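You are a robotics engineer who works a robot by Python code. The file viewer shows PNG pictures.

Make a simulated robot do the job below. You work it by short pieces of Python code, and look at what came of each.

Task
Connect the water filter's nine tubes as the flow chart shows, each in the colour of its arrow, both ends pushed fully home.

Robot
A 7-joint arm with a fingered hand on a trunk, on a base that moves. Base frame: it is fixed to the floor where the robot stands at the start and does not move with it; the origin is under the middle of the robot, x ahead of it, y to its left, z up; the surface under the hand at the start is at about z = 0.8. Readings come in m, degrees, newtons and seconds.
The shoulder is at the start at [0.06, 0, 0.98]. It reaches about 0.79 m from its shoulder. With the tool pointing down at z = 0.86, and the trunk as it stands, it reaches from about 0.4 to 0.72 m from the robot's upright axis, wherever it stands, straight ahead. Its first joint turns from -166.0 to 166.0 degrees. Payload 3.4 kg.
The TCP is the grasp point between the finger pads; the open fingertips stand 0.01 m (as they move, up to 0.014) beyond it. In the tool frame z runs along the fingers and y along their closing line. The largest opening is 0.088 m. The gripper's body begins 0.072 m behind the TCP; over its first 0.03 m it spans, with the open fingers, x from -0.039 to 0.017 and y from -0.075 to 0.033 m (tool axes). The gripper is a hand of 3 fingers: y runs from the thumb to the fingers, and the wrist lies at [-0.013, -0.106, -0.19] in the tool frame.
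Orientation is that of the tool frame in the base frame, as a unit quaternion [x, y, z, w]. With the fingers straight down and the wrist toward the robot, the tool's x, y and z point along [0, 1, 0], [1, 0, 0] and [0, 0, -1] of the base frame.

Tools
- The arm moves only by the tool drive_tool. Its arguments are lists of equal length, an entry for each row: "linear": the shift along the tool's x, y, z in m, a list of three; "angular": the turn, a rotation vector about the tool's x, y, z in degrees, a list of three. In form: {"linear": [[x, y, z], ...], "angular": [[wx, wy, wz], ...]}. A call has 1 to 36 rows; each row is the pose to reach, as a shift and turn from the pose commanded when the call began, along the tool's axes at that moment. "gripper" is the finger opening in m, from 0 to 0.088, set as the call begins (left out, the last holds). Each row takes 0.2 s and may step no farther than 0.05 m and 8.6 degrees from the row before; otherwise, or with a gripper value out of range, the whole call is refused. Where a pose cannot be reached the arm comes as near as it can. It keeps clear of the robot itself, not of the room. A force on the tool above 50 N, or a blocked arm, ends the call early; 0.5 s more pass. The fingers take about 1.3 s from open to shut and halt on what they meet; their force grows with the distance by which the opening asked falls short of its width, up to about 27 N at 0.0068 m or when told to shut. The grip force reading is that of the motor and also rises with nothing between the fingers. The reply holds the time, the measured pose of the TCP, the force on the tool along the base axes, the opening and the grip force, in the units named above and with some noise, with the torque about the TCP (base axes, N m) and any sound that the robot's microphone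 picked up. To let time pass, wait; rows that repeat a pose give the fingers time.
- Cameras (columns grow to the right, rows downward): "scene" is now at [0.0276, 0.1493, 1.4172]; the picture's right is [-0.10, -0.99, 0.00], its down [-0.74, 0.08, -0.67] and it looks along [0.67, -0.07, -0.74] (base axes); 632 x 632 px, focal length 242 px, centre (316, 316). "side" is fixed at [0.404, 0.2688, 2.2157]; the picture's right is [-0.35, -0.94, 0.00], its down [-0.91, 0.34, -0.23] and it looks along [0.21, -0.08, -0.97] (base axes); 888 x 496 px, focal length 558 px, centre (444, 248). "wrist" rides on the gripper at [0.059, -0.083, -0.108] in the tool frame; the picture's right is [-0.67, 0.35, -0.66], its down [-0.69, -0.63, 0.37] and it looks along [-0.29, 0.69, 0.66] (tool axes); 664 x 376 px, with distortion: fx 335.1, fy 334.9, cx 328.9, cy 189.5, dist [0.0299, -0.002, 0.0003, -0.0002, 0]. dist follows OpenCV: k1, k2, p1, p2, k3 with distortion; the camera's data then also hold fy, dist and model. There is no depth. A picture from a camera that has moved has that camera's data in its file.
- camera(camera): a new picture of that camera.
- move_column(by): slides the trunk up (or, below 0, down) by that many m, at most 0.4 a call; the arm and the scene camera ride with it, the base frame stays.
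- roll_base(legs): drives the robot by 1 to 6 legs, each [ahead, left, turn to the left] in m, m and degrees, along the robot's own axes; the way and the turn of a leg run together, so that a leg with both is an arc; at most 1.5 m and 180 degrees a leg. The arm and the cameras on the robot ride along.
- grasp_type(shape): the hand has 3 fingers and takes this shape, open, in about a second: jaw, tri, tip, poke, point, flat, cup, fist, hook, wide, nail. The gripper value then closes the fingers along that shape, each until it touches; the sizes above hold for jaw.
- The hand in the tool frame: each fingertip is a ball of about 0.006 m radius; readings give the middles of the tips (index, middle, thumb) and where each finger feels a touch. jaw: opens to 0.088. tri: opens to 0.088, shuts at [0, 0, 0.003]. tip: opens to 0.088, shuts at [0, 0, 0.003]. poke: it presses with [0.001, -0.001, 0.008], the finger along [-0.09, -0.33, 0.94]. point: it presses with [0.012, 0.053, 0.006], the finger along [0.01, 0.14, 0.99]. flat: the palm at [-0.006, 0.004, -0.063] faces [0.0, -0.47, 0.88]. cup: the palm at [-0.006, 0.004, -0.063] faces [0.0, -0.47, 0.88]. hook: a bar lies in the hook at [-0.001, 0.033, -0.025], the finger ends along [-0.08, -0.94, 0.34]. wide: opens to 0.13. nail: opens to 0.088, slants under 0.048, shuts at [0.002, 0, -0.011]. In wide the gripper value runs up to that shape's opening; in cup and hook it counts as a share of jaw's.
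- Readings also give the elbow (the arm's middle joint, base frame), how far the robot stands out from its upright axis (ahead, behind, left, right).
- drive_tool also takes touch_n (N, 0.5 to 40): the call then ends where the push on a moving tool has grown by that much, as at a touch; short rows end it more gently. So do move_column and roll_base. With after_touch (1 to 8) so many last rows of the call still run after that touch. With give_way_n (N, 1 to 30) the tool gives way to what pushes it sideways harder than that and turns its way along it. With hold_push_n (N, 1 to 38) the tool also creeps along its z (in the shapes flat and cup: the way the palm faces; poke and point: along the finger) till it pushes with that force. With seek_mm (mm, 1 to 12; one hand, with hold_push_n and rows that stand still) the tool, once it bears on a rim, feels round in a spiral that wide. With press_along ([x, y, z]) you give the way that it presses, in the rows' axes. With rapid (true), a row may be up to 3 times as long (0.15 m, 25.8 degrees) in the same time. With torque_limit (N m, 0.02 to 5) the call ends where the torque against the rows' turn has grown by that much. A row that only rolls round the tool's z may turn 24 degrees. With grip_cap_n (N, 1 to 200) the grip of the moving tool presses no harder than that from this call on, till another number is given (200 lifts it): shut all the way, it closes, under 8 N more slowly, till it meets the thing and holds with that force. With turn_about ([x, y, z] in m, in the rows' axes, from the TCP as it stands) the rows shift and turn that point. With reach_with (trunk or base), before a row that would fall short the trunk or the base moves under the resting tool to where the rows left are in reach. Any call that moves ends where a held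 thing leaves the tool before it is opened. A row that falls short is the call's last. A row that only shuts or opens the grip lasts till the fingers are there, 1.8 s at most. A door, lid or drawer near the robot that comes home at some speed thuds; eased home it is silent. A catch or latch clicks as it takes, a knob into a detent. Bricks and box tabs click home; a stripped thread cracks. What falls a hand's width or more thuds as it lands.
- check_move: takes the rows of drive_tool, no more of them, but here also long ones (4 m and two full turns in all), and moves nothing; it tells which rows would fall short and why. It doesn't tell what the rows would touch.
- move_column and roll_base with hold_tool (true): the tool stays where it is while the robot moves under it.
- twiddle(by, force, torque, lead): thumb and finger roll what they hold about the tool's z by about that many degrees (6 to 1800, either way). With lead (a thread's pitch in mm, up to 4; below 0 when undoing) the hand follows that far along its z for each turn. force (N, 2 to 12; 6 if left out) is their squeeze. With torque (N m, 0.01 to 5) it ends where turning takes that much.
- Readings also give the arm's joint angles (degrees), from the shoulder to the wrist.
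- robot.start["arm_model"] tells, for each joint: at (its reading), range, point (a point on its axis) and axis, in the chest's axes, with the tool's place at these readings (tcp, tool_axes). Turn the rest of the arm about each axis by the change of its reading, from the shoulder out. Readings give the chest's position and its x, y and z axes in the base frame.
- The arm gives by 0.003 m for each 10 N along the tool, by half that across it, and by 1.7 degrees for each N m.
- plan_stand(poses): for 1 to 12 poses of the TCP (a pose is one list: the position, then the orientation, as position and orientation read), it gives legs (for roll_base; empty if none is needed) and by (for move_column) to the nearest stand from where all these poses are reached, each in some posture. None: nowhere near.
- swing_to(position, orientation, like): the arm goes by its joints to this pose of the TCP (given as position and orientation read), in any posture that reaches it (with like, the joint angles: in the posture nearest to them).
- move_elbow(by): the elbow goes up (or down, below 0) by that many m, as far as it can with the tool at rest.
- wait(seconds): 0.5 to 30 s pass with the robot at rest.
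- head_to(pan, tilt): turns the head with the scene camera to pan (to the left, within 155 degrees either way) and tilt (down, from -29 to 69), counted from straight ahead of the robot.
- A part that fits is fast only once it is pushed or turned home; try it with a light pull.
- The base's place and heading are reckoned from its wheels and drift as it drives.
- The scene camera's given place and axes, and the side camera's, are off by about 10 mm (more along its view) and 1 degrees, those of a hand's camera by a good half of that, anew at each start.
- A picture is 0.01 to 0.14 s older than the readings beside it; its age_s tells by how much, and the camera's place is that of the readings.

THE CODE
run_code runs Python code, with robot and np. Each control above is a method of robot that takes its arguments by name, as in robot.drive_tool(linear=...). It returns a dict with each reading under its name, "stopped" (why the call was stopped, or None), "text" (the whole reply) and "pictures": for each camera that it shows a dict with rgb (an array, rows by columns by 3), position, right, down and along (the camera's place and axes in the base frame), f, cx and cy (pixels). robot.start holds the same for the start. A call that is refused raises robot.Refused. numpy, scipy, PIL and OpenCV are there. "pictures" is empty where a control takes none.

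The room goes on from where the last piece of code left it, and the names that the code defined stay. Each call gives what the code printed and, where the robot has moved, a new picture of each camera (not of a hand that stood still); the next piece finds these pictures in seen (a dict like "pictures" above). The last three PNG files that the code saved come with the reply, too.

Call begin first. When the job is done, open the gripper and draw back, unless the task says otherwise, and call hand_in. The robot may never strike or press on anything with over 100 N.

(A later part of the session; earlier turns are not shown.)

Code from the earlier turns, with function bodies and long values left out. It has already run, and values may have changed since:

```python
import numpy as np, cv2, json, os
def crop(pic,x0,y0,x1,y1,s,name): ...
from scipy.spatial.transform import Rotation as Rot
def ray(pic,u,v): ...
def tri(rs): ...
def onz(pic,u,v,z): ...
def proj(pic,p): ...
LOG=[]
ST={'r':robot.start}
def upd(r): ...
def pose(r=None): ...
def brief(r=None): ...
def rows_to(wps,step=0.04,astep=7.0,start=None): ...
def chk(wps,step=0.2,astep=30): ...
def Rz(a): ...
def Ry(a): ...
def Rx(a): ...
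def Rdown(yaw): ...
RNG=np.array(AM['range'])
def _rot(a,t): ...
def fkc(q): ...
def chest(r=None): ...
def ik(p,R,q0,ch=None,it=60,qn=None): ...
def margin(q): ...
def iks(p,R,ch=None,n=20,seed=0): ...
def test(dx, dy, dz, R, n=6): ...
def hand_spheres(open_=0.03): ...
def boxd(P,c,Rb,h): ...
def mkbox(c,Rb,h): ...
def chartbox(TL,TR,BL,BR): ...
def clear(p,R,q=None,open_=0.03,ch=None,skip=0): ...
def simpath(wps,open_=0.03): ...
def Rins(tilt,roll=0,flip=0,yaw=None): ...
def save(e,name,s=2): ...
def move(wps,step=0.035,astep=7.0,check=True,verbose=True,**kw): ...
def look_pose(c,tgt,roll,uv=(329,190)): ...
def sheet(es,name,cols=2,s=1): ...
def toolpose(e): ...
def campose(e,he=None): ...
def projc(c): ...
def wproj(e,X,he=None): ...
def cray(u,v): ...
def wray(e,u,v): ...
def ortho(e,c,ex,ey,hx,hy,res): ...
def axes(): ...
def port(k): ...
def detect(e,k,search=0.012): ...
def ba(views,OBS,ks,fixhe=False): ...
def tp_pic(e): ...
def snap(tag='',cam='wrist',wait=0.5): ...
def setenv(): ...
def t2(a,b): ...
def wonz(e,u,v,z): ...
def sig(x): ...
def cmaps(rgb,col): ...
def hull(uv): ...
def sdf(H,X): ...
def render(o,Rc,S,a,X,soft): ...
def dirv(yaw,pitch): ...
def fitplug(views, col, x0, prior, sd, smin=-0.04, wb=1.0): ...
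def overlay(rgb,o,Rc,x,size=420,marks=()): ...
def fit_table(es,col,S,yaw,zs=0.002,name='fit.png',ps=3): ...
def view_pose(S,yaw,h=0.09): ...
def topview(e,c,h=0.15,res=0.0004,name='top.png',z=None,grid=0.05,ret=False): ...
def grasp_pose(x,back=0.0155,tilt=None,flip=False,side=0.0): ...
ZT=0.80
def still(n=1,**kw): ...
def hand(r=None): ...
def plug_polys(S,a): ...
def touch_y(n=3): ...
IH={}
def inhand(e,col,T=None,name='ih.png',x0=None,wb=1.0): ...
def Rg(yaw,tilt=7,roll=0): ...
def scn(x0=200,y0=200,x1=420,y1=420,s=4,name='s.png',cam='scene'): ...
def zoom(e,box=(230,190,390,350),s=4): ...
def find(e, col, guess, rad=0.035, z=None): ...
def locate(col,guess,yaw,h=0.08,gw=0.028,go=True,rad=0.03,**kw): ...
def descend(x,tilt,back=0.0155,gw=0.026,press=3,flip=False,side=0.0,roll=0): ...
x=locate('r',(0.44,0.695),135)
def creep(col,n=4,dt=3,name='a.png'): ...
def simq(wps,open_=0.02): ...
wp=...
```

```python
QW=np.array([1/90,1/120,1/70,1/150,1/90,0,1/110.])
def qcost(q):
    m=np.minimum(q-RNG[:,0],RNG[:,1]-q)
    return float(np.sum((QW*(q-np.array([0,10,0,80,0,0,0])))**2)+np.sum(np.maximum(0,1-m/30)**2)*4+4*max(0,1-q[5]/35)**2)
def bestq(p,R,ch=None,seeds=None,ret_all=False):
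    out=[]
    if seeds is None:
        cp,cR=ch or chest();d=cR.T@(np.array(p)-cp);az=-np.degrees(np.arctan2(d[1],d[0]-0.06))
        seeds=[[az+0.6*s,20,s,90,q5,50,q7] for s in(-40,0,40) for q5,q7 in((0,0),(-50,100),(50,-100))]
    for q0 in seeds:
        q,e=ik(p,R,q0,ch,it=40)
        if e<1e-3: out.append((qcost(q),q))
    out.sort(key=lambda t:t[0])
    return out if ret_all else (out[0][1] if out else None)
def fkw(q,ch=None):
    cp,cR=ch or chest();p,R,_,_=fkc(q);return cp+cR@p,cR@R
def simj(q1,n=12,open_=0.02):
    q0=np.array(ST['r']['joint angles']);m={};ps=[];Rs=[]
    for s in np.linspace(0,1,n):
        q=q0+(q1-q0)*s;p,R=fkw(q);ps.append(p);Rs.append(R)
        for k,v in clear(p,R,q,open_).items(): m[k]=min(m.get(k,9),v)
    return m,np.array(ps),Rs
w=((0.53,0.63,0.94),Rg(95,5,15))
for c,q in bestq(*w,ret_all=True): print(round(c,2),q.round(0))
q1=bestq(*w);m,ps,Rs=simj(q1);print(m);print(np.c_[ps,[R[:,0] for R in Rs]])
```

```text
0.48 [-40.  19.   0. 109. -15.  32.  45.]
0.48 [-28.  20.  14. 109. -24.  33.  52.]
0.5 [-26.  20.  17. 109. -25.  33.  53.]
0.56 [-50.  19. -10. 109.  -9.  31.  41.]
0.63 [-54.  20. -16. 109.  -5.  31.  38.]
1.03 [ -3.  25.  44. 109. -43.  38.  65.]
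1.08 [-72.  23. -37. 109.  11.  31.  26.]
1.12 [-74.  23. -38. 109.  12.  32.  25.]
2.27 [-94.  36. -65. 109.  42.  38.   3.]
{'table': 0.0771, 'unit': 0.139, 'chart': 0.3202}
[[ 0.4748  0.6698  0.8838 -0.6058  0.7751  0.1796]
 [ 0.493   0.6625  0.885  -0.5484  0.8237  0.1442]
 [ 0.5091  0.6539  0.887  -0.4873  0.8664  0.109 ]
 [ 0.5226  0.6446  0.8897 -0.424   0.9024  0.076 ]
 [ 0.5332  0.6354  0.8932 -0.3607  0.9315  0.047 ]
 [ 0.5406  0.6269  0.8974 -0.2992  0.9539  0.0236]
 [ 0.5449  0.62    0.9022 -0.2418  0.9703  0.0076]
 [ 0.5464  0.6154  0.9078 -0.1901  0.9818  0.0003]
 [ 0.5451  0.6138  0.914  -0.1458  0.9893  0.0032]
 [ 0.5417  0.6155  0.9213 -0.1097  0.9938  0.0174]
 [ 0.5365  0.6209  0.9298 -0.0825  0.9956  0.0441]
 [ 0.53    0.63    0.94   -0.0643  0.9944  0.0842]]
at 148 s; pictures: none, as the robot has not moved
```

```python
def quat(R): return Rot.from_matrix(R).as_quat().tolist()
def swing(p,R,q=None,minclear=0.02,open_=0.02):
    q=bestq(p,R) if q is None else q
    assert q is not None,'no ik'
    m,ps,Rs=simj(q,20,open_);assert min(m.values())>minclear,m
    r=upd(robot.swing_to(position=list(map(float,p)),orientation=quat(R),like=list(map(float,q))));brief();return r
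def held(col,name=None):
    e=snap('held');t=e['r'].get('touch')
    if not t or t[2] is None: print('NOT HELD',t,e['r']['width']);return None,e
    if any(a is None for a in t): print('finger off',t)
    T=np.array(t) if all(a is not None for a in t) else None
    print('F',e['r'].get('mean force'),'w',e['r']['width'],end=' ');x=inhand(e,col,T,name=name);return x,e
q1=np.array([-28,20,14,109,-24,33,52.]);q1,_=ik(*w,q1)
swing(*w,q1);x,e=held('r');zs=[zoom(e,s=3)]
wp=[((0.57,0.60,0.99),Rg(90,35,15)),((0.59,0.585,1.05),Rg(90,55,10)),((0.595,0.58,1.11),Rg(90,65,0))]
simq(wp)
for w in wp:
    r=move(w,step=0.012,astep=4);x,e=held('r');zs.append(zoom(e,s=3))
    if x is None or abs(x[4])>10 or x[2]>0.007 or r['stopped']: break
sheet(zs,'a.png',len(zs));scn();
```

```text
Traceback (most recent call last):
  File "code34", line 15, in <module>
    swing(*w,q1);x,e=held('r');zs=[zoom(e,s=3)]
    ~~~~~^^^^^^^
  File "code34", line 7, in swing
    r=upd(robot.swing_to(position=list(map(float,p)),orientation=quat(R),like=list(map(float,q))));brief();return r
          ~~~~~~~~~~~~~~^^^^^^^^^^^^^^^^^^^^^^^^^^^^^^^^^^^^^^^^^^^^^^^^^^^^^^^^^^^^^^^^^^^^^^^^^
Refused: it found no way there; nothing moved
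at 148 s; pictures: scene, wrist, side
```

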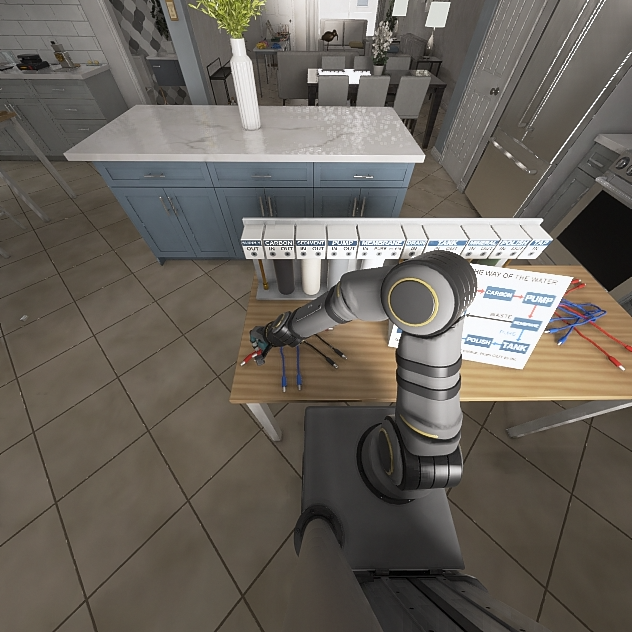

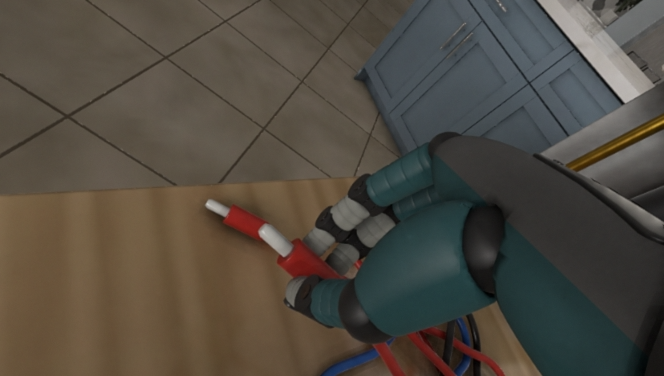

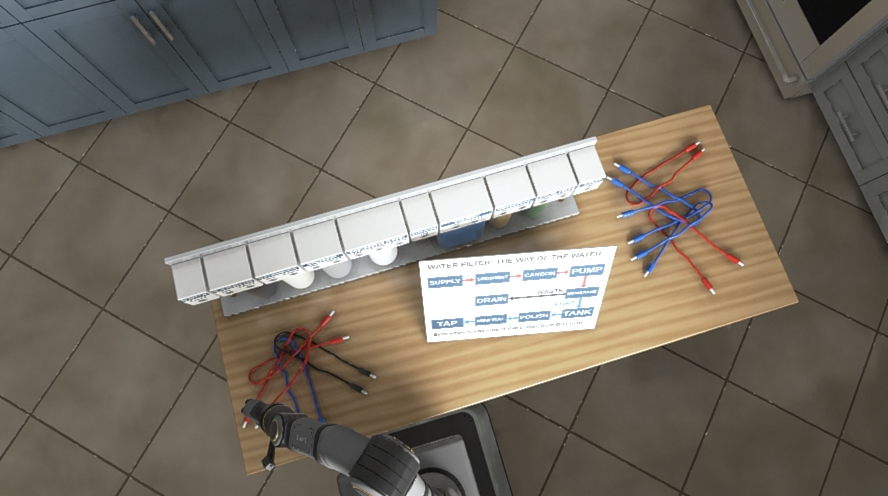

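```python
def jpath(q1,n=None,deg=5):
    q0=np.array(ST['r']['joint angles']);n=n or int(max(2,np.abs(q1-q0).max()/deg))
    p0,R0=pose();pf,Rf=fkw(q0)
    return [(fkw(q0+(q1-q0)*s)[0]+(p0-pf)*(1-s),fkw(q0+(q1-q0)*s)[1]) for s in np.linspace(0,1,n+1)[1:]]
w=((0.53,0.63,0.94),Rg(95,5,15))
q1,_=ik(*w,[-3,25,44,109,-43,38,65]);wp=jpath(q1);print(simpath(wp))
r=move(wp);x,e=held('r');zs=[zoom(e,s=3)]
wp=[((0.57,0.60,0.99),Rg(90,35,15)),((0.59,0.585,1.05),Rg(90,55,10)),((0.595,0.58,1.11),Rg(90,65,0))]
simq(wp)
```

```text
({'table': 0.084, 'unit': 0.1375, 'chart': 0.3232}, 0.0002, array([ -4.,  25.,  42., 109., -42.,  38.,  64.]), 21.5)
t 151.8 p [0.5317 0.6319 0.9407] x [-0.066  0.994  0.084] z [-0.262  0.064 -0.963] F [-0.3, 0.2, -0.5] w 0.0103 gf 10.2 q [-4.7, 24.5, 41.5, 108.6, -41.6, 37.6, 64.3] stop None
F [-0.35, 0.33, -0.22] w 0.0103 inhand S [ 0.014  -0.0025  0.0021] yaw,pitch [-0.5255 -6.3217] tip [ 0.0294 -0.0026  0.0004] z@0 0.0036 rms 0.197
   [0.57 0.6  0.99] [ 34.  24.  64. 116. -11.  19.  42.] e 0.0000 {'table': 0.1374, 'unit': 0.1107, 'chart': 0.2472}
   [0.59  0.585 1.05 ] [ 58.  39.  85. 120.  -4.  10.  33.] e 0.0000 {'table': 0.1884, 'unit': 0.0934, 'chart': 0.2055}
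   [0.595 0.58  1.11 ] [ 67.  49.  95. 123.  -6.   3.  28.] e 0.0000 {'table': 0.2518, 'unit': 0.0946, 'chart': 0.2054}
at 154 s; pictures: scene, wrist, side
```

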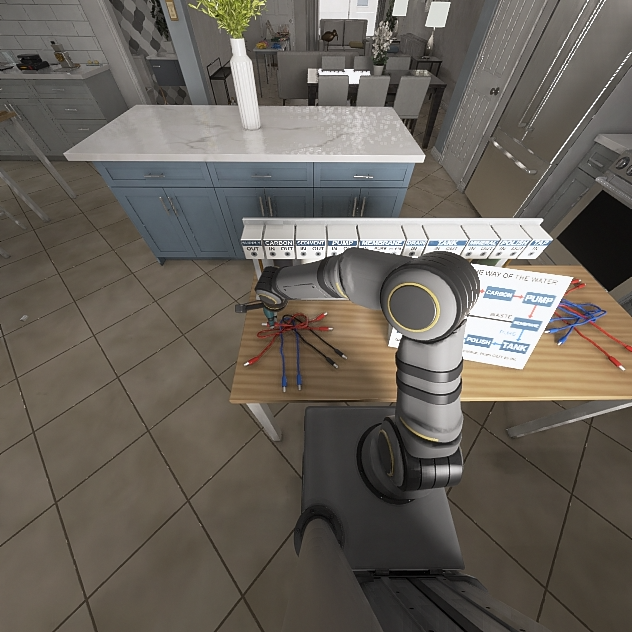

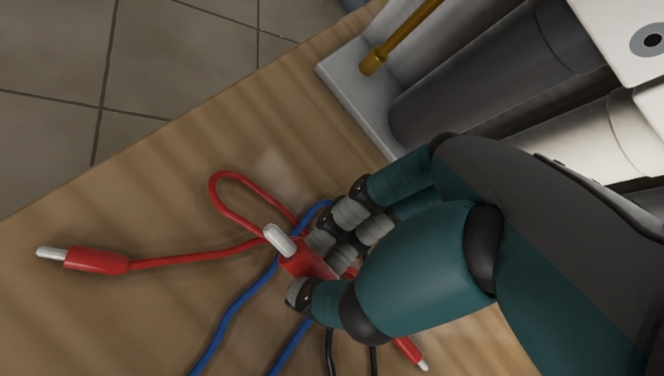

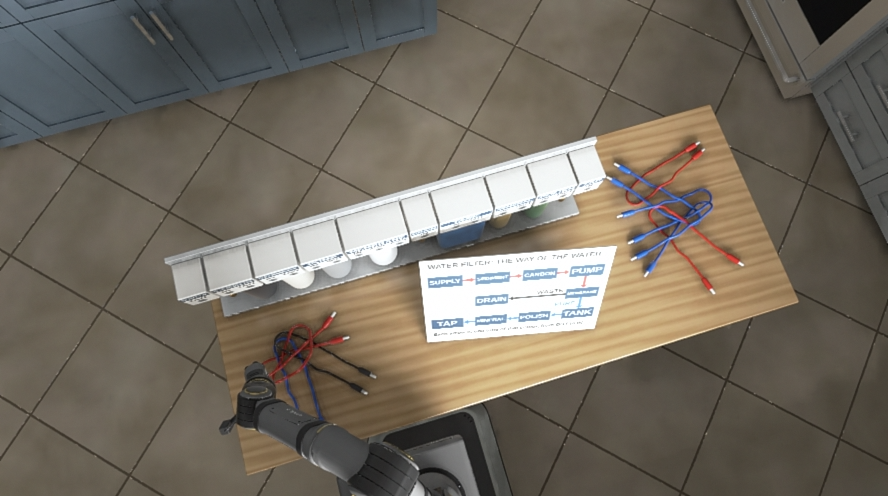

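```python
zs=[]
for i in range(6):
    x,e=held('r');zs.append(zoom(e,s=2));print('    ',e['r']['time'],e['r']['touch'],e['r']['ft_torque'])
    if x is None or abs(x[4])>12: break
sheet(zs,'a.png',3);scn(220,260,380,420,5);
```

```text
F [-0.08, 0.12, -0.41] w 0.0103 inhand S [ 0.0138 -0.0022  0.0025] yaw,pitch [-0.5157 -6.4303] tip [ 0.0292 -0.0024  0.0007] z@0 0.0040 rms 0.200
     154.3 [[0.0052, 0.0038, 0.0024], [-0.0091, 0.0054, 0.0036], [0.0007, -0.0089, 0.0022]] [-0.02, 0.0, -0.01]
F [-0.1, 0.11, -0.13] w 0.0103 inhand S [ 0.0136 -0.0018  0.0031] yaw,pitch [-0.4773 -6.4531] tip [ 0.029  -0.0019  0.0014] z@0 0.0047 rms 0.200
     154.8 [[0.0043, 0.0046, 0.0026], [-0.0096, 0.0045, 0.0032], [0.0005, -0.008, 0.0022]] [0.01, -0.02, -0.01]
F [-0.45, 0.27, -0.21] w 0.0103 inhand S [ 0.0139 -0.0024  0.0023] yaw,pitch [-0.5201 -6.4159] tip [ 0.0293 -0.0025  0.0005] z@0 0.0038 rms 0.200
     155.4 [[0.0051, 0.0036, 0.0016], [-0.0086, 0.0048, 0.0034], [0.0005, -0.0088, 0.0016]] [0.01, 0.02, 0.03]
F [-0.28, 0.28, -0.44] w 0.0104 inhand S [ 0.0139 -0.002   0.0024] yaw,pitch [-0.327  -6.4242] tip [ 0.0293 -0.0021  0.0007] z@0 0.0040 rms 0.197
     155.9 [[0.0046, 0.0042, 0.0032], [-0.0088, 0.0048, 0.0028], [0.0005, -0.0085, 0.0023]] [0.0, -0.04, 0.02]
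F [-0.03, -0.02, 0.02] w 0.0104 inhand S [ 0.0141 -0.0022  0.002 ] yaw,pitch [-0.2778 -6.643 ] tip [ 0.0295 -0.0023  0.0002] z@0 0.0036 rms 0.194
     156.4 [[0.0035, 0.0041, 0.0025], [-0.0089, 0.005, 0.0029], [0.0003, -0.0089, 0.0016]] [0.04, -0.02, 0.0]
F [0.01, 0.52, 0.1] w 0.0104 inhand S [ 0.0142 -0.0024  0.0017] yaw,pitch [-0.2806 -6.5681] tip [ 0.0296 -0.0024 -0.    ] z@0 0.0034 rms 0.194
     156.9 [[0.0038, 0.0041, 0.0026], [-0.0091, 0.0049, 0.003], [0.0001, -0.0092, 0.0021]] [0.0, -0.02, 0.0]
at 157 s; pictures: scene, wrist, side, a.png, s.png
```

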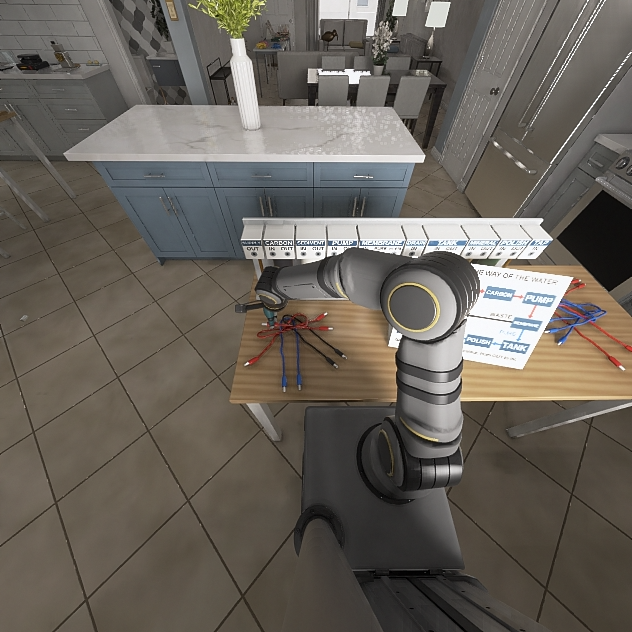

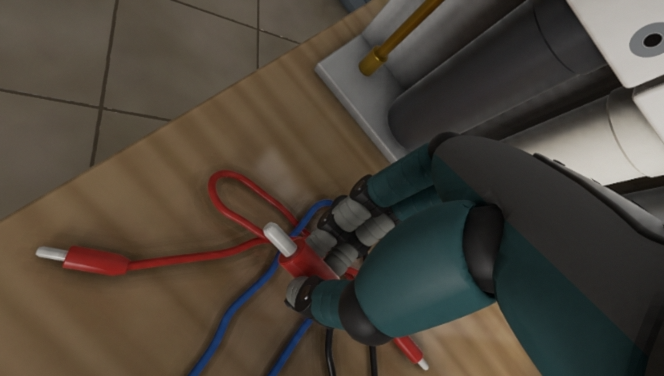

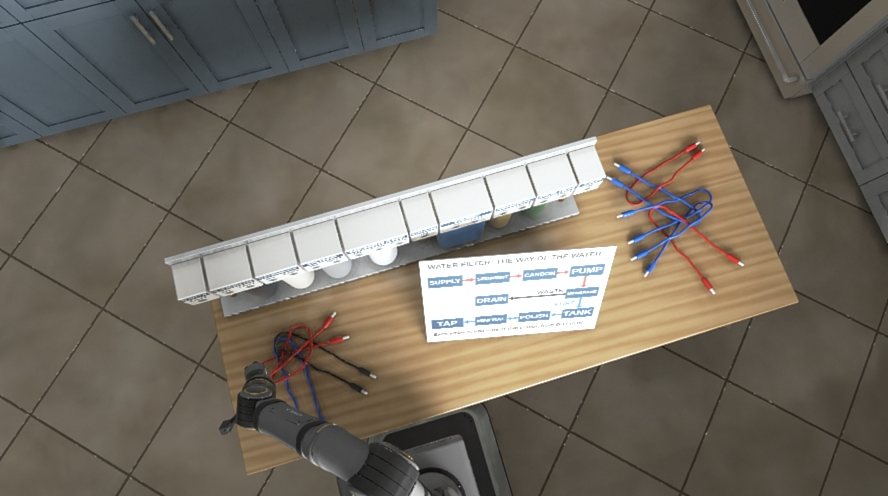

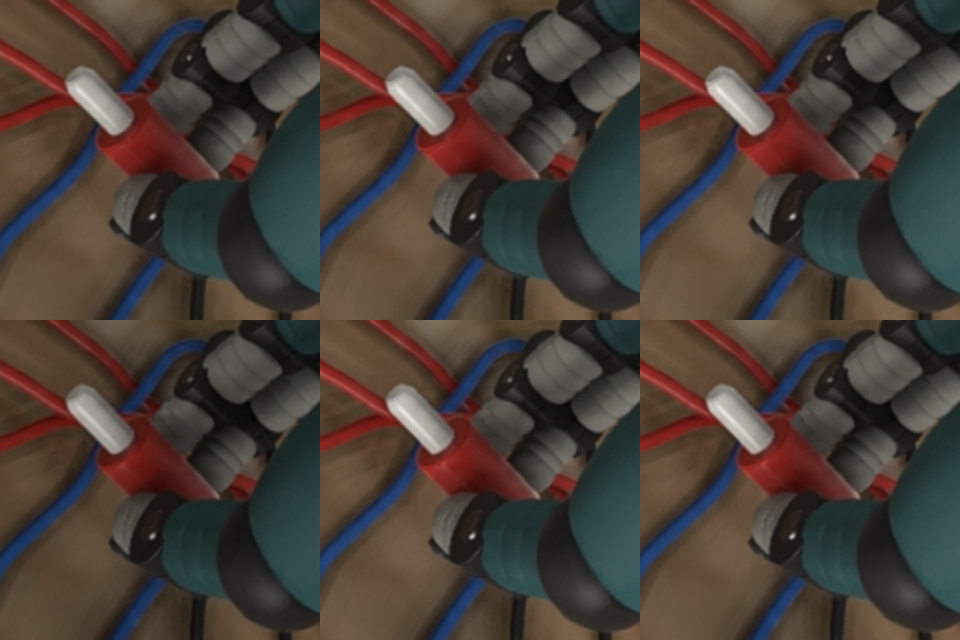

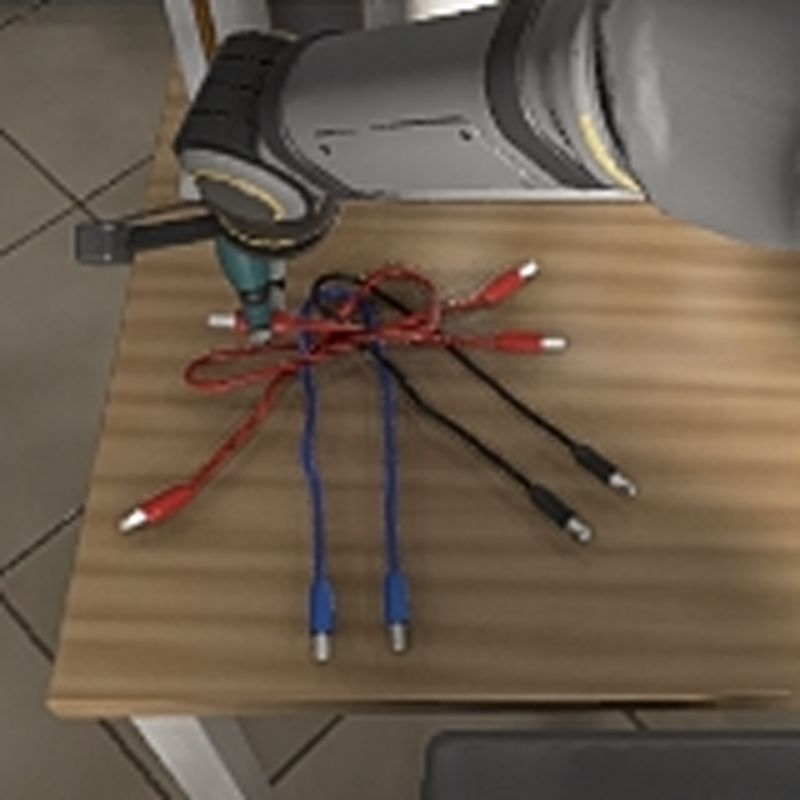

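```python
def stage(wp,col,step=0.012,astep=4,lim=13):
    zs=[]
    for w in wp:
        r=move(w,step=step,astep=astep);x,e=held(col);zs.append(zoom(e,s=2))
        if x is None or abs(x[4])>lim or x[2]>0.0075 or r['stopped']: print('HALT');break
    sheet(zs,'a.png',len(zs))
wp=[((0.57,0.60,0.99),Rg(90,30,18)),((0.59,0.585,1.05),Rg(90,50,18)),((0.595,0.58,1.11),Rg(90,60,15))]
stage(wp,'r');scn(200,200,400,420,4);
```

```text
t 158.8 p [0.5682 0.5977 0.9887] x [0.158 0.866 0.474] z [-0.266  0.5   -0.824] F [0.8, -0.3, -0.4] w 0.0105 gf 10.4 q [27.6, 23.3, 58.8, 112.0, -11.9, 26.3, 43.8] stop None
F [-0.27, 0.4, -0.17] w 0.0105 inhand S [ 0.0143 -0.0026  0.0015] yaw,pitch [  0.1856 -10.799 ] tip [ 0.0295 -0.0026 -0.0014] z@0 0.0042 rms 0.182
t 161.4 p [0.5916 0.5845 1.0515] x [0.239 0.642 0.729] z [-0.198  0.767 -0.61 ] F [0.7, 0.1, -0.2] w 0.0109 gf 10.2 q [51.2, 31.7, 78.2, 112.5, 2.3, 23.0, 33.3] stop None
F [-0.15, -0.21, -0.23] w 0.0109 inhand S [ 0.013  -0.0018  0.0011] yaw,pitch [ -0.1987 -14.5717] tip [ 0.028  -0.0018 -0.0028] z@0 0.0045 rms 0.120
HALT
at 163 s; pictures: scene, wrist, side, a.png, s.png
```

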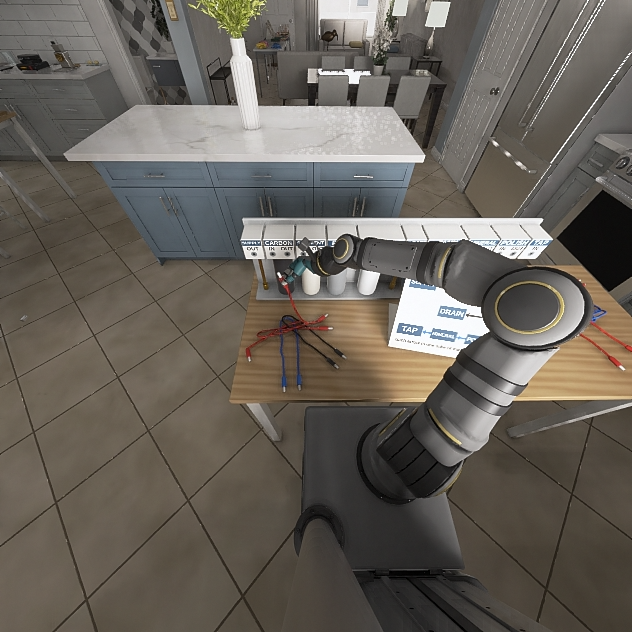

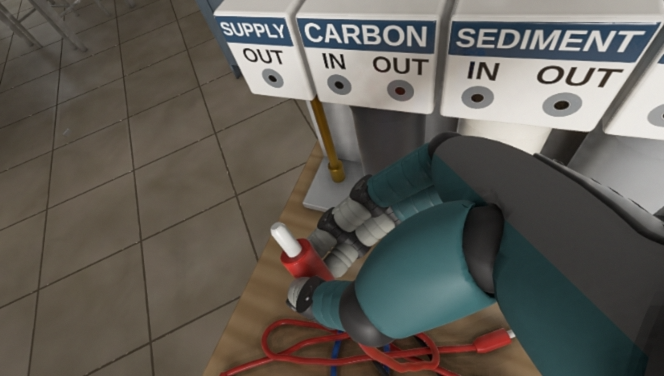

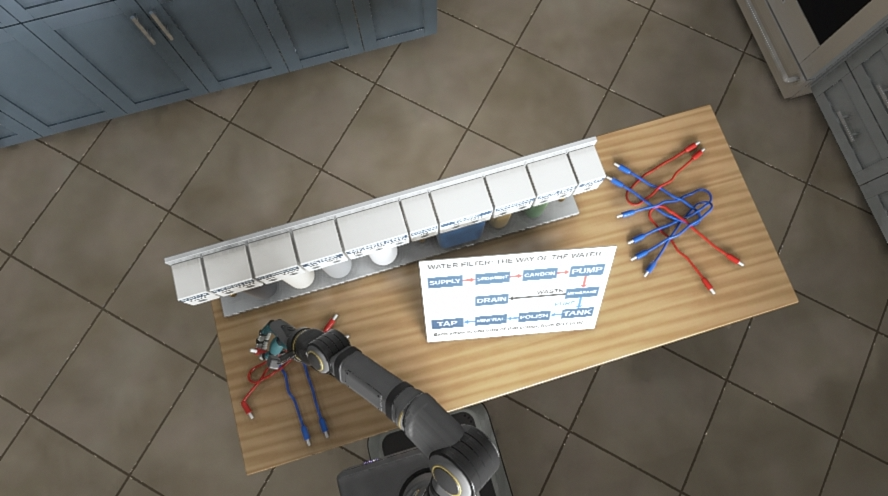

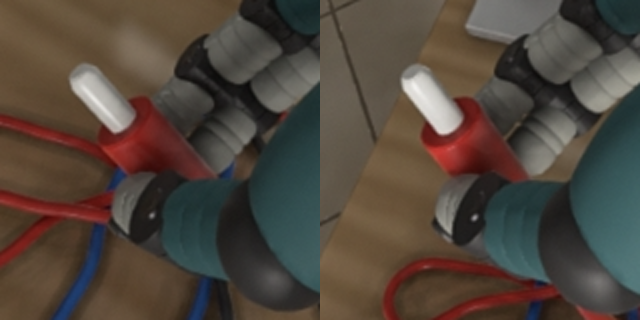

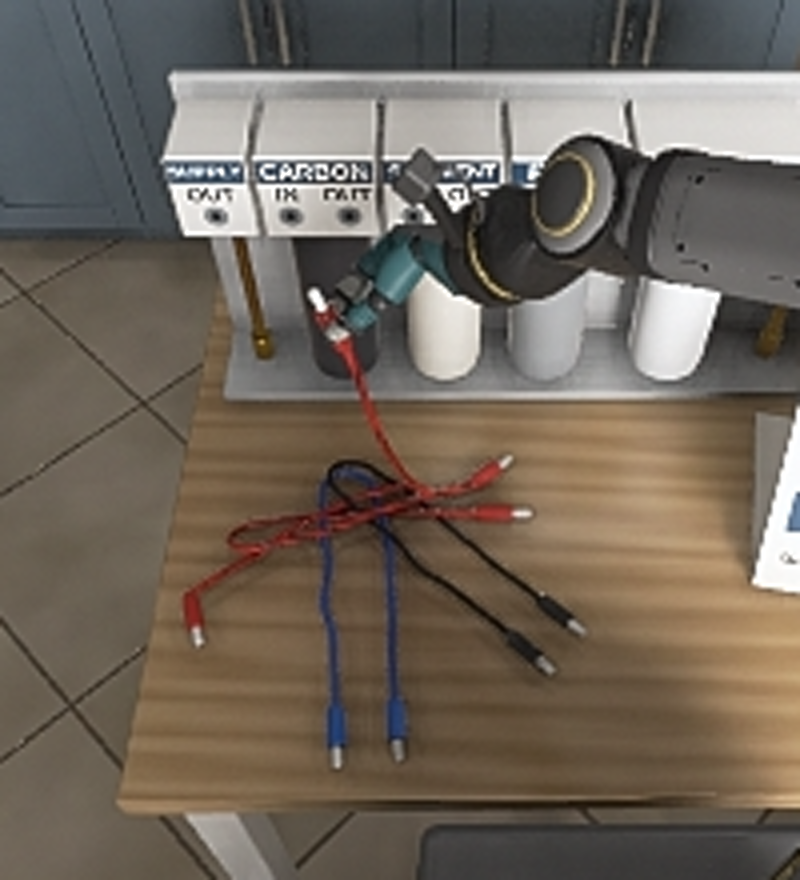

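```python
for e in [e for e in LOG if e['tag'] in('held','creep')][-10:]:
    print(e['r']['time'],np.round(np.array(e['r']['fingertips'])*1000,1).tolist(),np.round(np.array(e['r']['touch'])*1000,1).tolist())
for i in range(2):
    x,e=held('r',name='ih.png');print('    ',e['r']['time'],np.round(np.array(e['r']['fingertips'])*1000,1).tolist(),np.round(np.array(e['r']['touch'])*1000,1).tolist())
```

```text
147.8 [[5.6, 7.9, 3.1], [-9.9, 8.3, 3.1], [0.0, -13.4, 3.3]] [[4.7, 5.3, 3.2], [-10.3, 4.5, 3.9], [0.7, -9.4, 2.6]]
152.7 [[5.0, 8.3, 1.6], [-9.5, 10.2, 3.6], [-0.2, -12.7, 2.2]] [[4.7, 3.6, 1.8], [-8.5, 4.8, 3.0], [0.2, -9.1, 2.9]]
154.3 [[5.0, 8.3, 1.6], [-9.5, 10.2, 3.6], [-0.2, -12.7, 2.2]] [[5.2, 3.8, 2.4], [-9.1, 5.4, 3.6], [0.7, -8.9, 2.2]]
154.8 [[5.0, 8.3, 1.6], [-9.5, 10.2, 3.6], [-0.2, -12.7, 2.2]] [[4.3, 4.6, 2.6], [-9.6, 4.5, 3.2], [0.5, -8.0, 2.2]]
155.4 [[5.0, 8.3, 1.6], [-9.5, 10.2, 3.6], [-0.2, -12.7, 2.2]] [[5.1, 3.6, 1.6], [-8.6, 4.8, 3.4], [0.5, -8.8, 1.6]]
155.9 [[5.0, 8.3, 1.6], [-9.7, 9.4, 3.1], [-0.2, -12.7, 2.2]] [[4.6, 4.2, 3.2], [-8.8, 4.8, 2.8], [0.5, -8.5, 2.3]]
156.4 [[5.0, 8.3, 1.6], [-9.7, 9.4, 3.1], [-0.2, -12.7, 2.2]] [[3.5, 4.1, 2.5], [-8.9, 5.0, 2.9], [0.3, -8.9, 1.6]]
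156.9 [[5.0, 8.3, 1.6], [-9.7, 9.4, 3.1], [-0.2, -12.7, 2.2]] [[3.8, 4.1, 2.6], [-9.1, 4.9, 3.0], [0.1, -9.2, 2.1]]
159.5 [[5.0, 8.3, 1.6], [-9.7, 9.4, 3.1], [-0.2, -12.7, 2.2]] [[3.7, 3.9, 3.6], [-8.9, 4.0, 2.8], [1.9, -9.0, 2.0]]
162.2 [[4.1, 8.4, 2.7], [-9.7, 9.4, 3.1], [-0.2, -12.7, 2.2]] [[3.6, 5.1, 1.4], [-8.9, 4.9, 3.8], [0.6, -8.4, 1.0]]
F [0.15, 0.02, 0.14] w 0.0109 inhand S [ 0.0133 -0.0024  0.0003] yaw,pitch [ -0.2106 -14.6833] tip [ 0.0283 -0.0024 -0.0037] z@0 0.0038 rms 0.112
     163.1 [[4.1, 8.4, 2.7], [-9.7, 9.4, 3.1], [-0.2, -12.7, 2.2]] [[3.8, 5.0, 2.4], [-9.2, 5.1, 4.3], [-0.2, -9.6, 2.0]]
F [0.01, -0.21, -0.29] w 0.0109 inhand S [ 0.0132 -0.0021  0.0006] yaw,pitch [ -0.1545 -14.5885] tip [ 0.0282 -0.0021 -0.0033] z@0 0.0040 rms 0.119
     163.6 [[4.1, 8.4, 2.7], [-9.7, 9.4, 3.1], [-0.2, -12.7, 2.2]] [[3.8, 5.0, 1.7], [-9.2, 4.7, 4.0], [0.1, -8.9, 1.1]]
at 164 s; pictures: scene, wrist, side, ih.png
```

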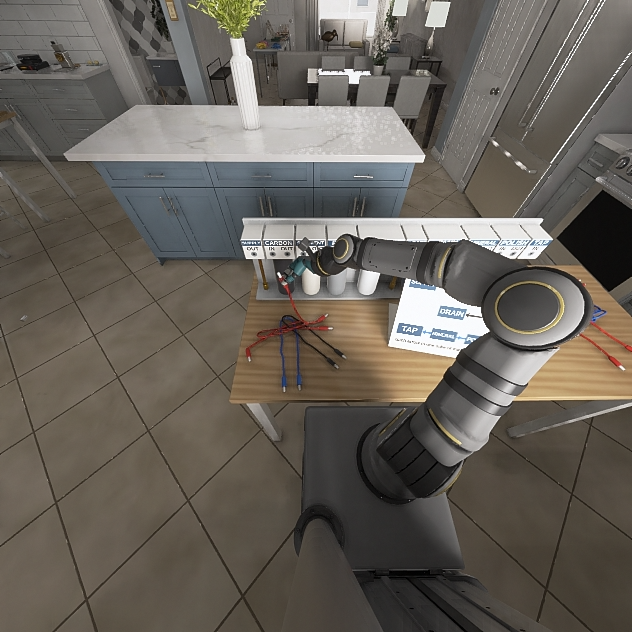

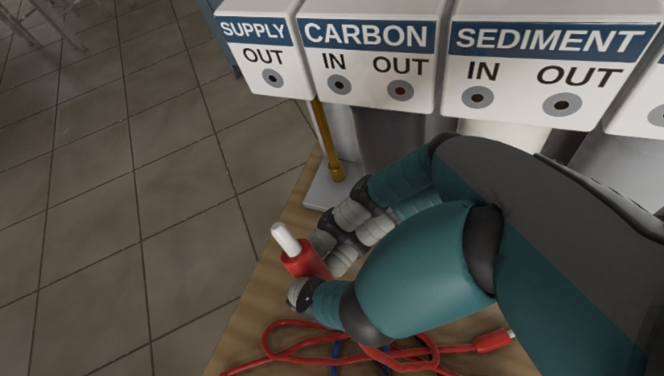

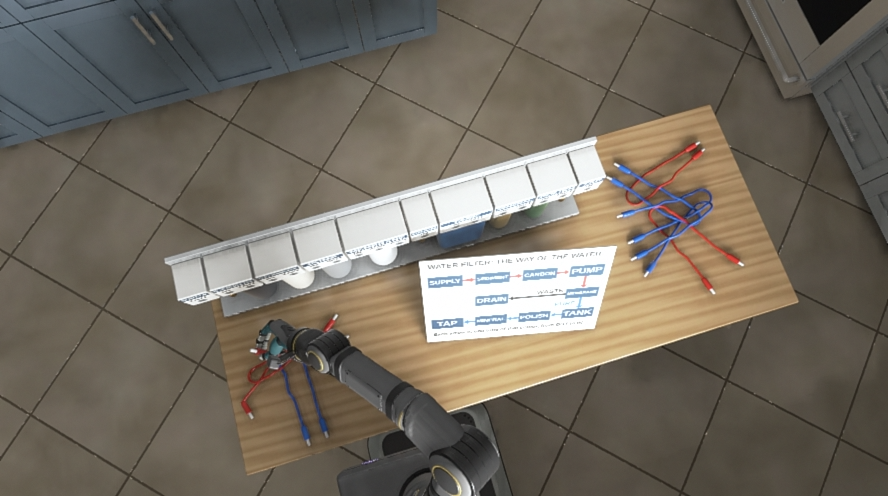

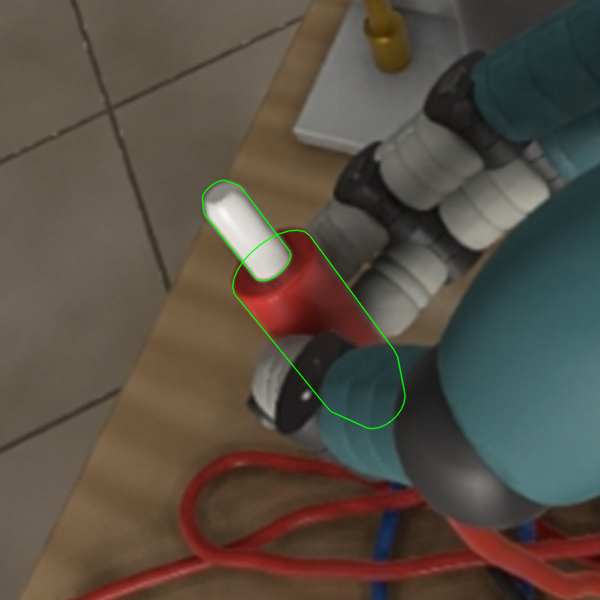

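```python
def pit(tag):
    print(tag,end=': ');x,e=held('r');assert x is not None and abs(x[4])<24;return x
still(10);pit('still rows')
p1,R1=pose()
move([(p1+[-0.02,0,0],R1),(p1,R1)],step=0.004,verbose=False);pit('slow x')
move([(p1+[-0.04,0,0],R1),(p1,R1)],step=0.02,verbose=False);pit('fast x')
move([(p1,Rg(90,65,18))],astep=3,verbose=False);pit('tilt up')
move([(p1,Rg(90,50,18))],astep=3,verbose=False);pit('tilt back')
```

```text
still rows: F [-0.08, 0.32, -0.32] w 0.0097 inhand S [ 0.0137 -0.002   0.0004] yaw,pitch [ -0.1203 -16.5318] tip [ 0.0286 -0.0021 -0.004 ] z@0 0.0045 rms 0.098
slow x: F [0.14, -0.23, -0.4] w 0.0097 inhand S [ 0.0128 -0.002   0.0004] yaw,pitch [ -0.3871 -19.3392] tip [ 0.0274 -0.0021 -0.0048] z@0 0.0048 rms 0.104
fast x: F [-0.04, 0.71, -0.2] w 0.0096 inhand S [ 0.0133 -0.0019 -0.0001] yaw,pitch [ -0.1871 -21.7883] tip [ 0.0276 -0.0019 -0.0058] z@0 0.0052 rms 0.114
tilt up: F [0.27, -0.12, 0.01] w 0.0082 inhand S [ 0.0128 -0.0018  0.0007] yaw,pitch [ -0.2369 -19.0902] tip [ 0.0274 -0.0019 -0.0044] z@0 0.0051 rms 0.180
tilt back: F [-0.18, 0.12, -0.09] w 0.0081 inhand S [ 0.012  -0.0014  0.0013] yaw,pitch [ -0.4048 -22.7103] tip [ 0.0263 -0.0015 -0.0047] z@0 0.0063 rms 0.106
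at 177 s; pictures: scene, wrist, side
```

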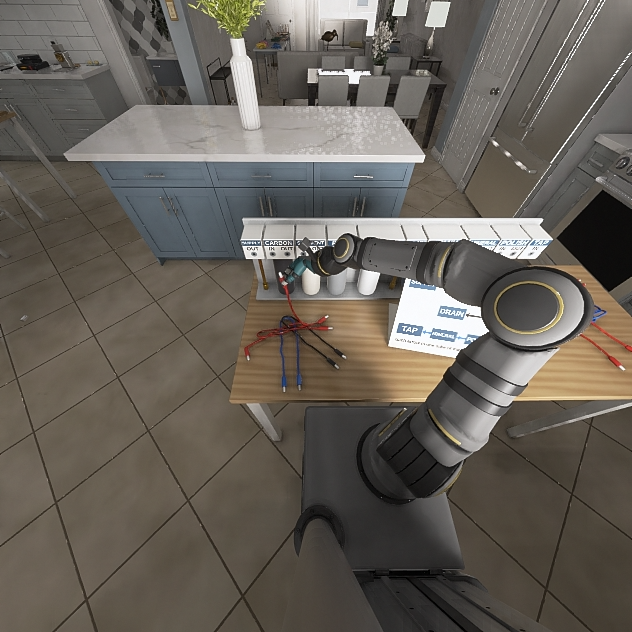

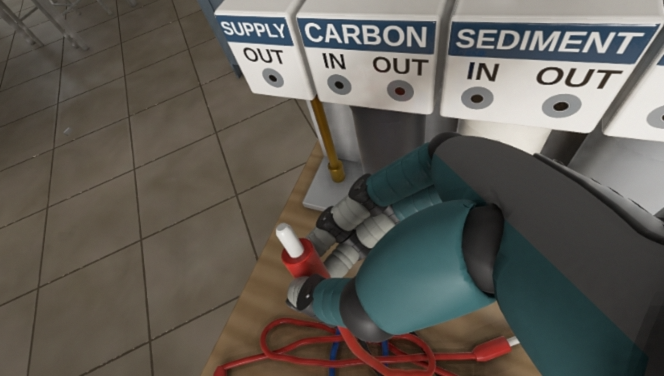

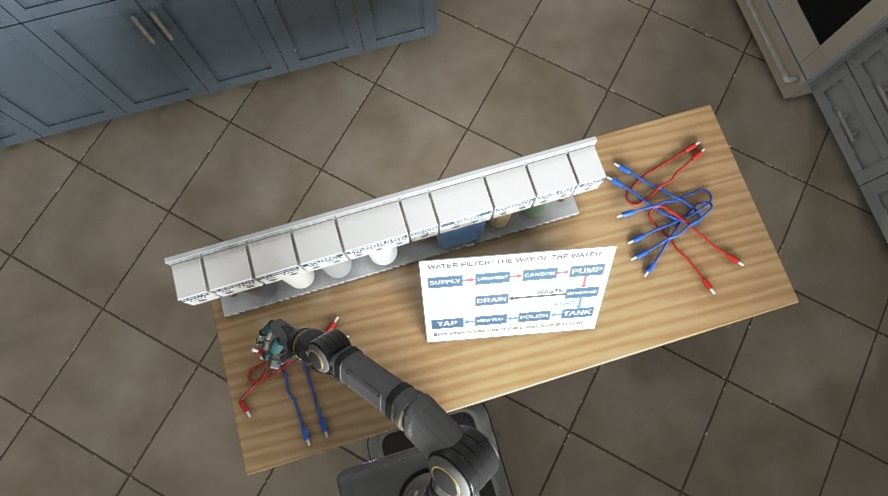

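```python
wp=[((0.56,0.60,0.95),Rg(95,25,15)),((0.50,0.645,0.85),Rg(110,0,8)),((0.47,0.66,0.825),Rg(120,-8,3))]
print(simpath(wp))
r=move(wp,step=0.03,grip_cap_n=5,check=False);hand();x,e=held('r','ih.png')
```

```text
({'table': 0.0182, 'unit': 0.0938, 'chart': 0.2184}, 0.0001, array([ -73.,   33.,  -19.,  123., -106.,   10.,  126.]), 24.2)
t 178.8 p [0.5343 0.6201 0.9029] x [-0.143  0.96   0.242] z [-0.236  0.204 -0.95 ] F [-0.1, -0.2, 0.0] w 0.0 gf 5.0 q [-8.4, 23.5, 28.9, 117.3, -31.4, 15.1, 51.9] stop stopped in row 8: the held thing left the tool; the commanded pose is now the measured one
w 0.0 gf 5.0 tips [[0.0047, 0.0033, 0.004], [-0.0095, 0.0044, 0.003], [-0.0001, -0.0067, 0.0029]] touch None stop stopped in row 8: the held thing left the tool; the commanded pose is now the measured one snd [('heard', 'thud')]
NOT HELD None 0.0
at 179 s; pictures: scene, wrist, side
```

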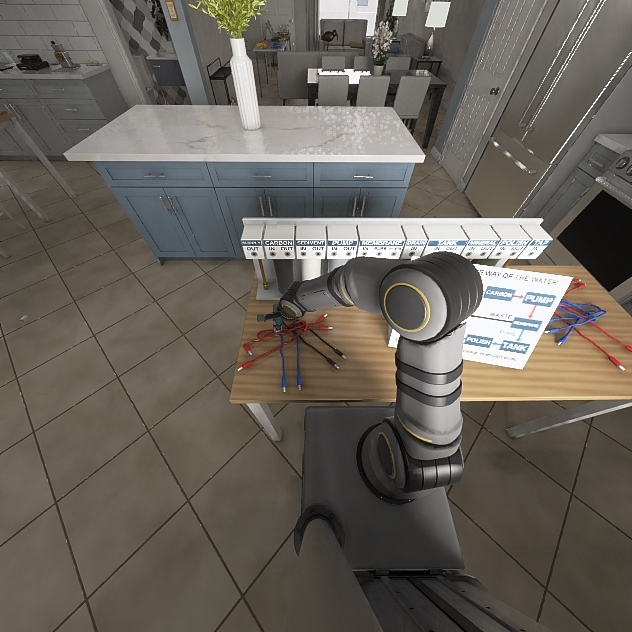

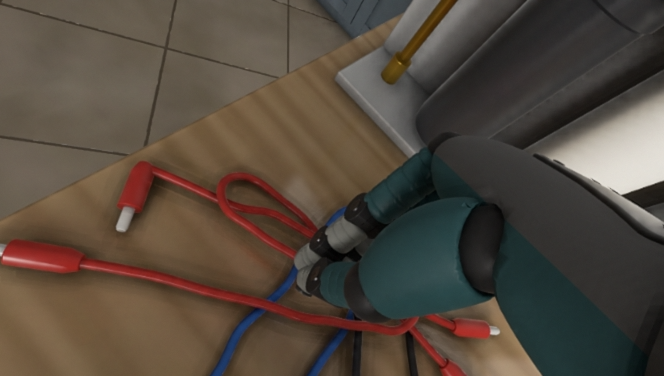

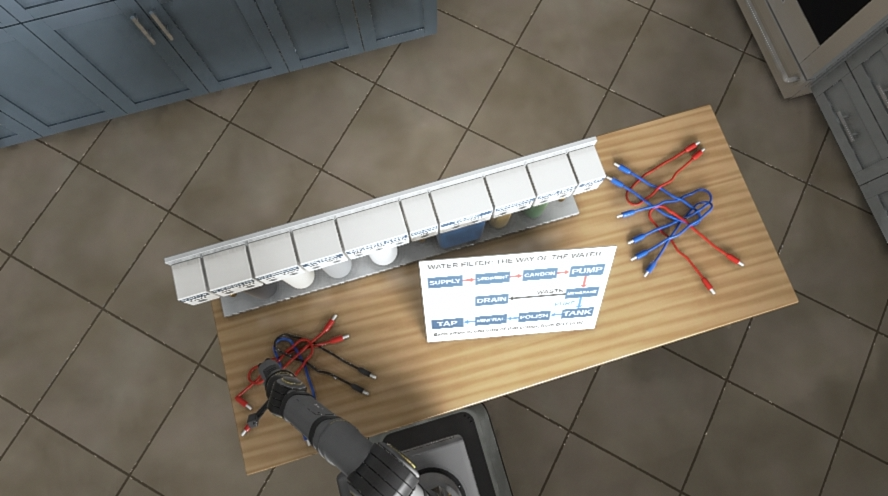

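```python
still(2,gripper=0.028)
wp=[view_pose((0.45,0.71),120,0.10)];print(simpath(wp));move(wp)
e=snap('B');topview(e,(0.47,0.70),0.12,0.0003)
```

```text
({'table': 0.0958, 'unit': 0.1669, 'chart': 0.3126}, 0.0001, array([-61.,  10.,  -7., 135., -88.,  11., 106.]), 12.2)
t 182.1 p [0.4409 0.6499 0.9019] x [-0.5    0.866  0.001] z [ 0.001  0.002 -1.   ] F [-0.9, 0.1, 0.7] w 0.0275 gf 0.0 q [-62.8, 10.9, -9.5, 134.9, -94.9, 10.2, 111.7] stop None
at 183 s; pictures: scene, wrist, side, top.png
```

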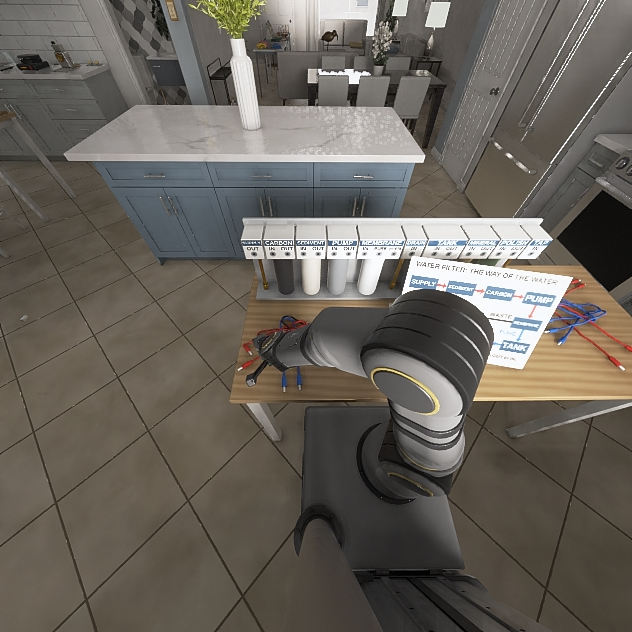

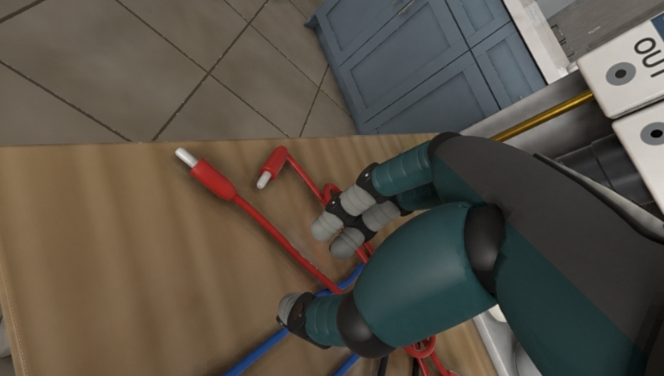

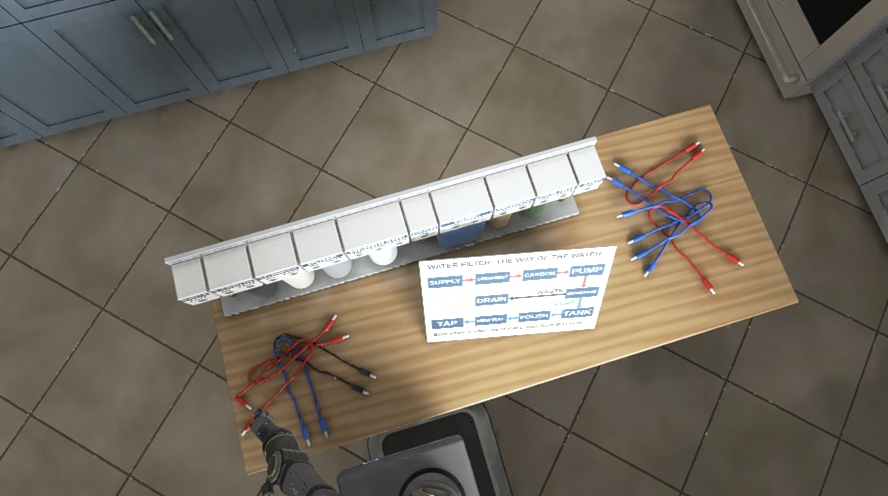

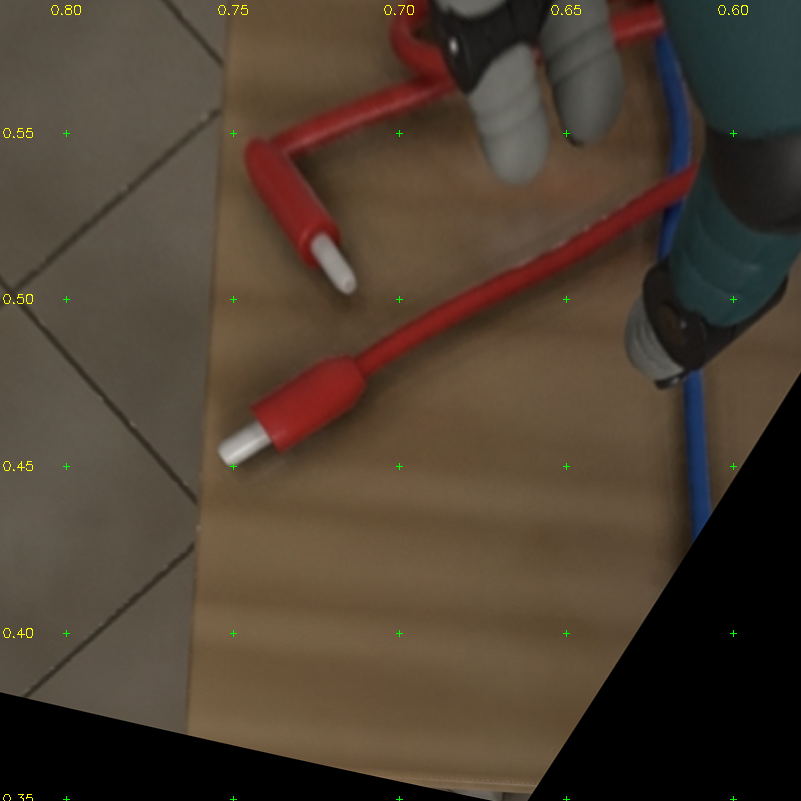

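```python
x=locate('r',(0.462,0.738),119,go=False)
descend(x,-8)
r=still(3,gripper=0.0,grip_cap_n=10);hand()
r=move([(pose()[0]+[0,0,0.015],None),((0.435,0.68,0.826),Rg(135,-8))],step=0.02)
def pit(tag):
    e=snap('held');t=e['r'].get('touch')
    if not t or t[2] is None: print(tag,'lost');return None
    import io,contextlib
    with contextlib.redirect_stdout(io.StringIO()): x=inhand(e,IH.get('col','r'),None,name=None,x0=IH.get('x'))
    print('%-14s t %.1f gf %.1f w %.4f Sx %.1f z0 %.1f pitch %.1f yaw %.1f'%(tag,e['r']['time'],e['r']['finger_force'],e['r']['width'],x[0]*1000,1000*(x[2]-np.tan(np.radians(x[4]))*x[0]),x[4],x[3]),np.round(np.array(e['r']['fingertips'])*1000,1).tolist());return x
IH.clear()
pit('start')
robot.wait(seconds=5);pit('wait 5')
still(25);pit('25 rows')
for i in range(5): still(1)
pit('5 calls')
robot.wait(seconds=5);pit('wait 5')
still(25);pit('25 rows');
```

```text
found [  1.8266   0.46     0.7395 120.    ]
plug [  0.4605   0.7403   0.8058 122.9736   0.5067] rms 0.082
t 187.9 p [0.4676 0.7275 0.8094] x [-0.541  0.829 -0.138] z [ 0.076 -0.116 -0.99 ] F [0.9, 0.5, -0.2] w 0.0265 gf 0.0 q [-68.5, 40.2, -8.0, 111.5, -99.2, 16.8, 119.1] stop stopped in row 8: the force on the tool changed by as much as was asked; the commanded pose now lies on the row's line, as far along as the tool got
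dev [-1.0948 -0.1168 -0.6   ]
w 0.0265 gf 0.0 tips [[0.0051, 0.019, 0.0034], [-0.0091, 0.0197, 0.003], [-0.0004, -0.02, 0.0029]] touch None stop stopped in row 8: the force on the tool changed by as much as was asked; the commanded pose now lies on the row's line, as far along as the tool got snd []
w 0.0086 gf 9.9 tips [[0.0055, 0.0106, 0.0037], [-0.0087, 0.0118, 0.0031], [0.0, -0.0098, 0.0021]] touch [[0.0061, 0.0077, 0.0047], [-0.0087, 0.0069, 0.0041], [0.0005, -0.0056, 0.0029]] stop None snd []
t 190.9 p [0.4346 0.6804 0.8288] x [-0.703  0.698 -0.139] z [ 0.098 -0.098 -0.99 ] F [-0.3, 0.6, -1.0] w 0.0085 gf 10.2 q [-55.1, 28.6, 3.0, 128.9, -137.0, 18.6, 139.9] stop None
start          t 191.5 gf 9.6 w 0.0085 Sx 16.5 z0 1.3 pitch -6.5 yaw 0.1 [[5.5, 10.6, 3.7], [-8.7, 11.8, 3.1], [0.0, -9.8, 2.1]]
wait 5         t 197.0 gf 10.0 w 0.0076 Sx 16.5 z0 1.8 pitch -6.7 yaw 0.1 [[5.5, 10.6, 3.7], [-8.7, 11.8, 3.1], [-0.1, -11.0, 2.9]]
25 rows        t 202.5 gf 9.8 w 0.0088 Sx 16.1 z0 2.1 pitch -7.6 yaw 0.2 [[4.4, 9.3, 2.7], [-8.7, 11.8, 3.1], [0.1, -10.8, 2.1]]
5 calls        t 204.5 gf 9.6 w 0.0093 Sx 15.9 z0 2.0 pitch -7.8 yaw 0.2 [[4.4, 9.3, 2.7], [-8.9, 9.6, 2.9], [0.1, -10.8, 2.1]]
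wait 5         t 210.0 gf 10.6 w 0.0078 Sx 16.1 z0 2.9 pitch -6.0 yaw -0.2 [[6.2, 10.0, 2.9], [-8.5, 10.8, 2.7], [-0.2, -11.0, 2.7]]
25 rows        t 215.6 gf 10.4 w 0.0090 Sx 16.9 z0 1.7 pitch -9.0 yaw 0.4 [[4.9, 10.8, 3.1], [-9.1, 10.6, 3.1], [1.7, -11.1, 3.1]]
at 216 s; pictures: scene, wrist, side, fit.png
```

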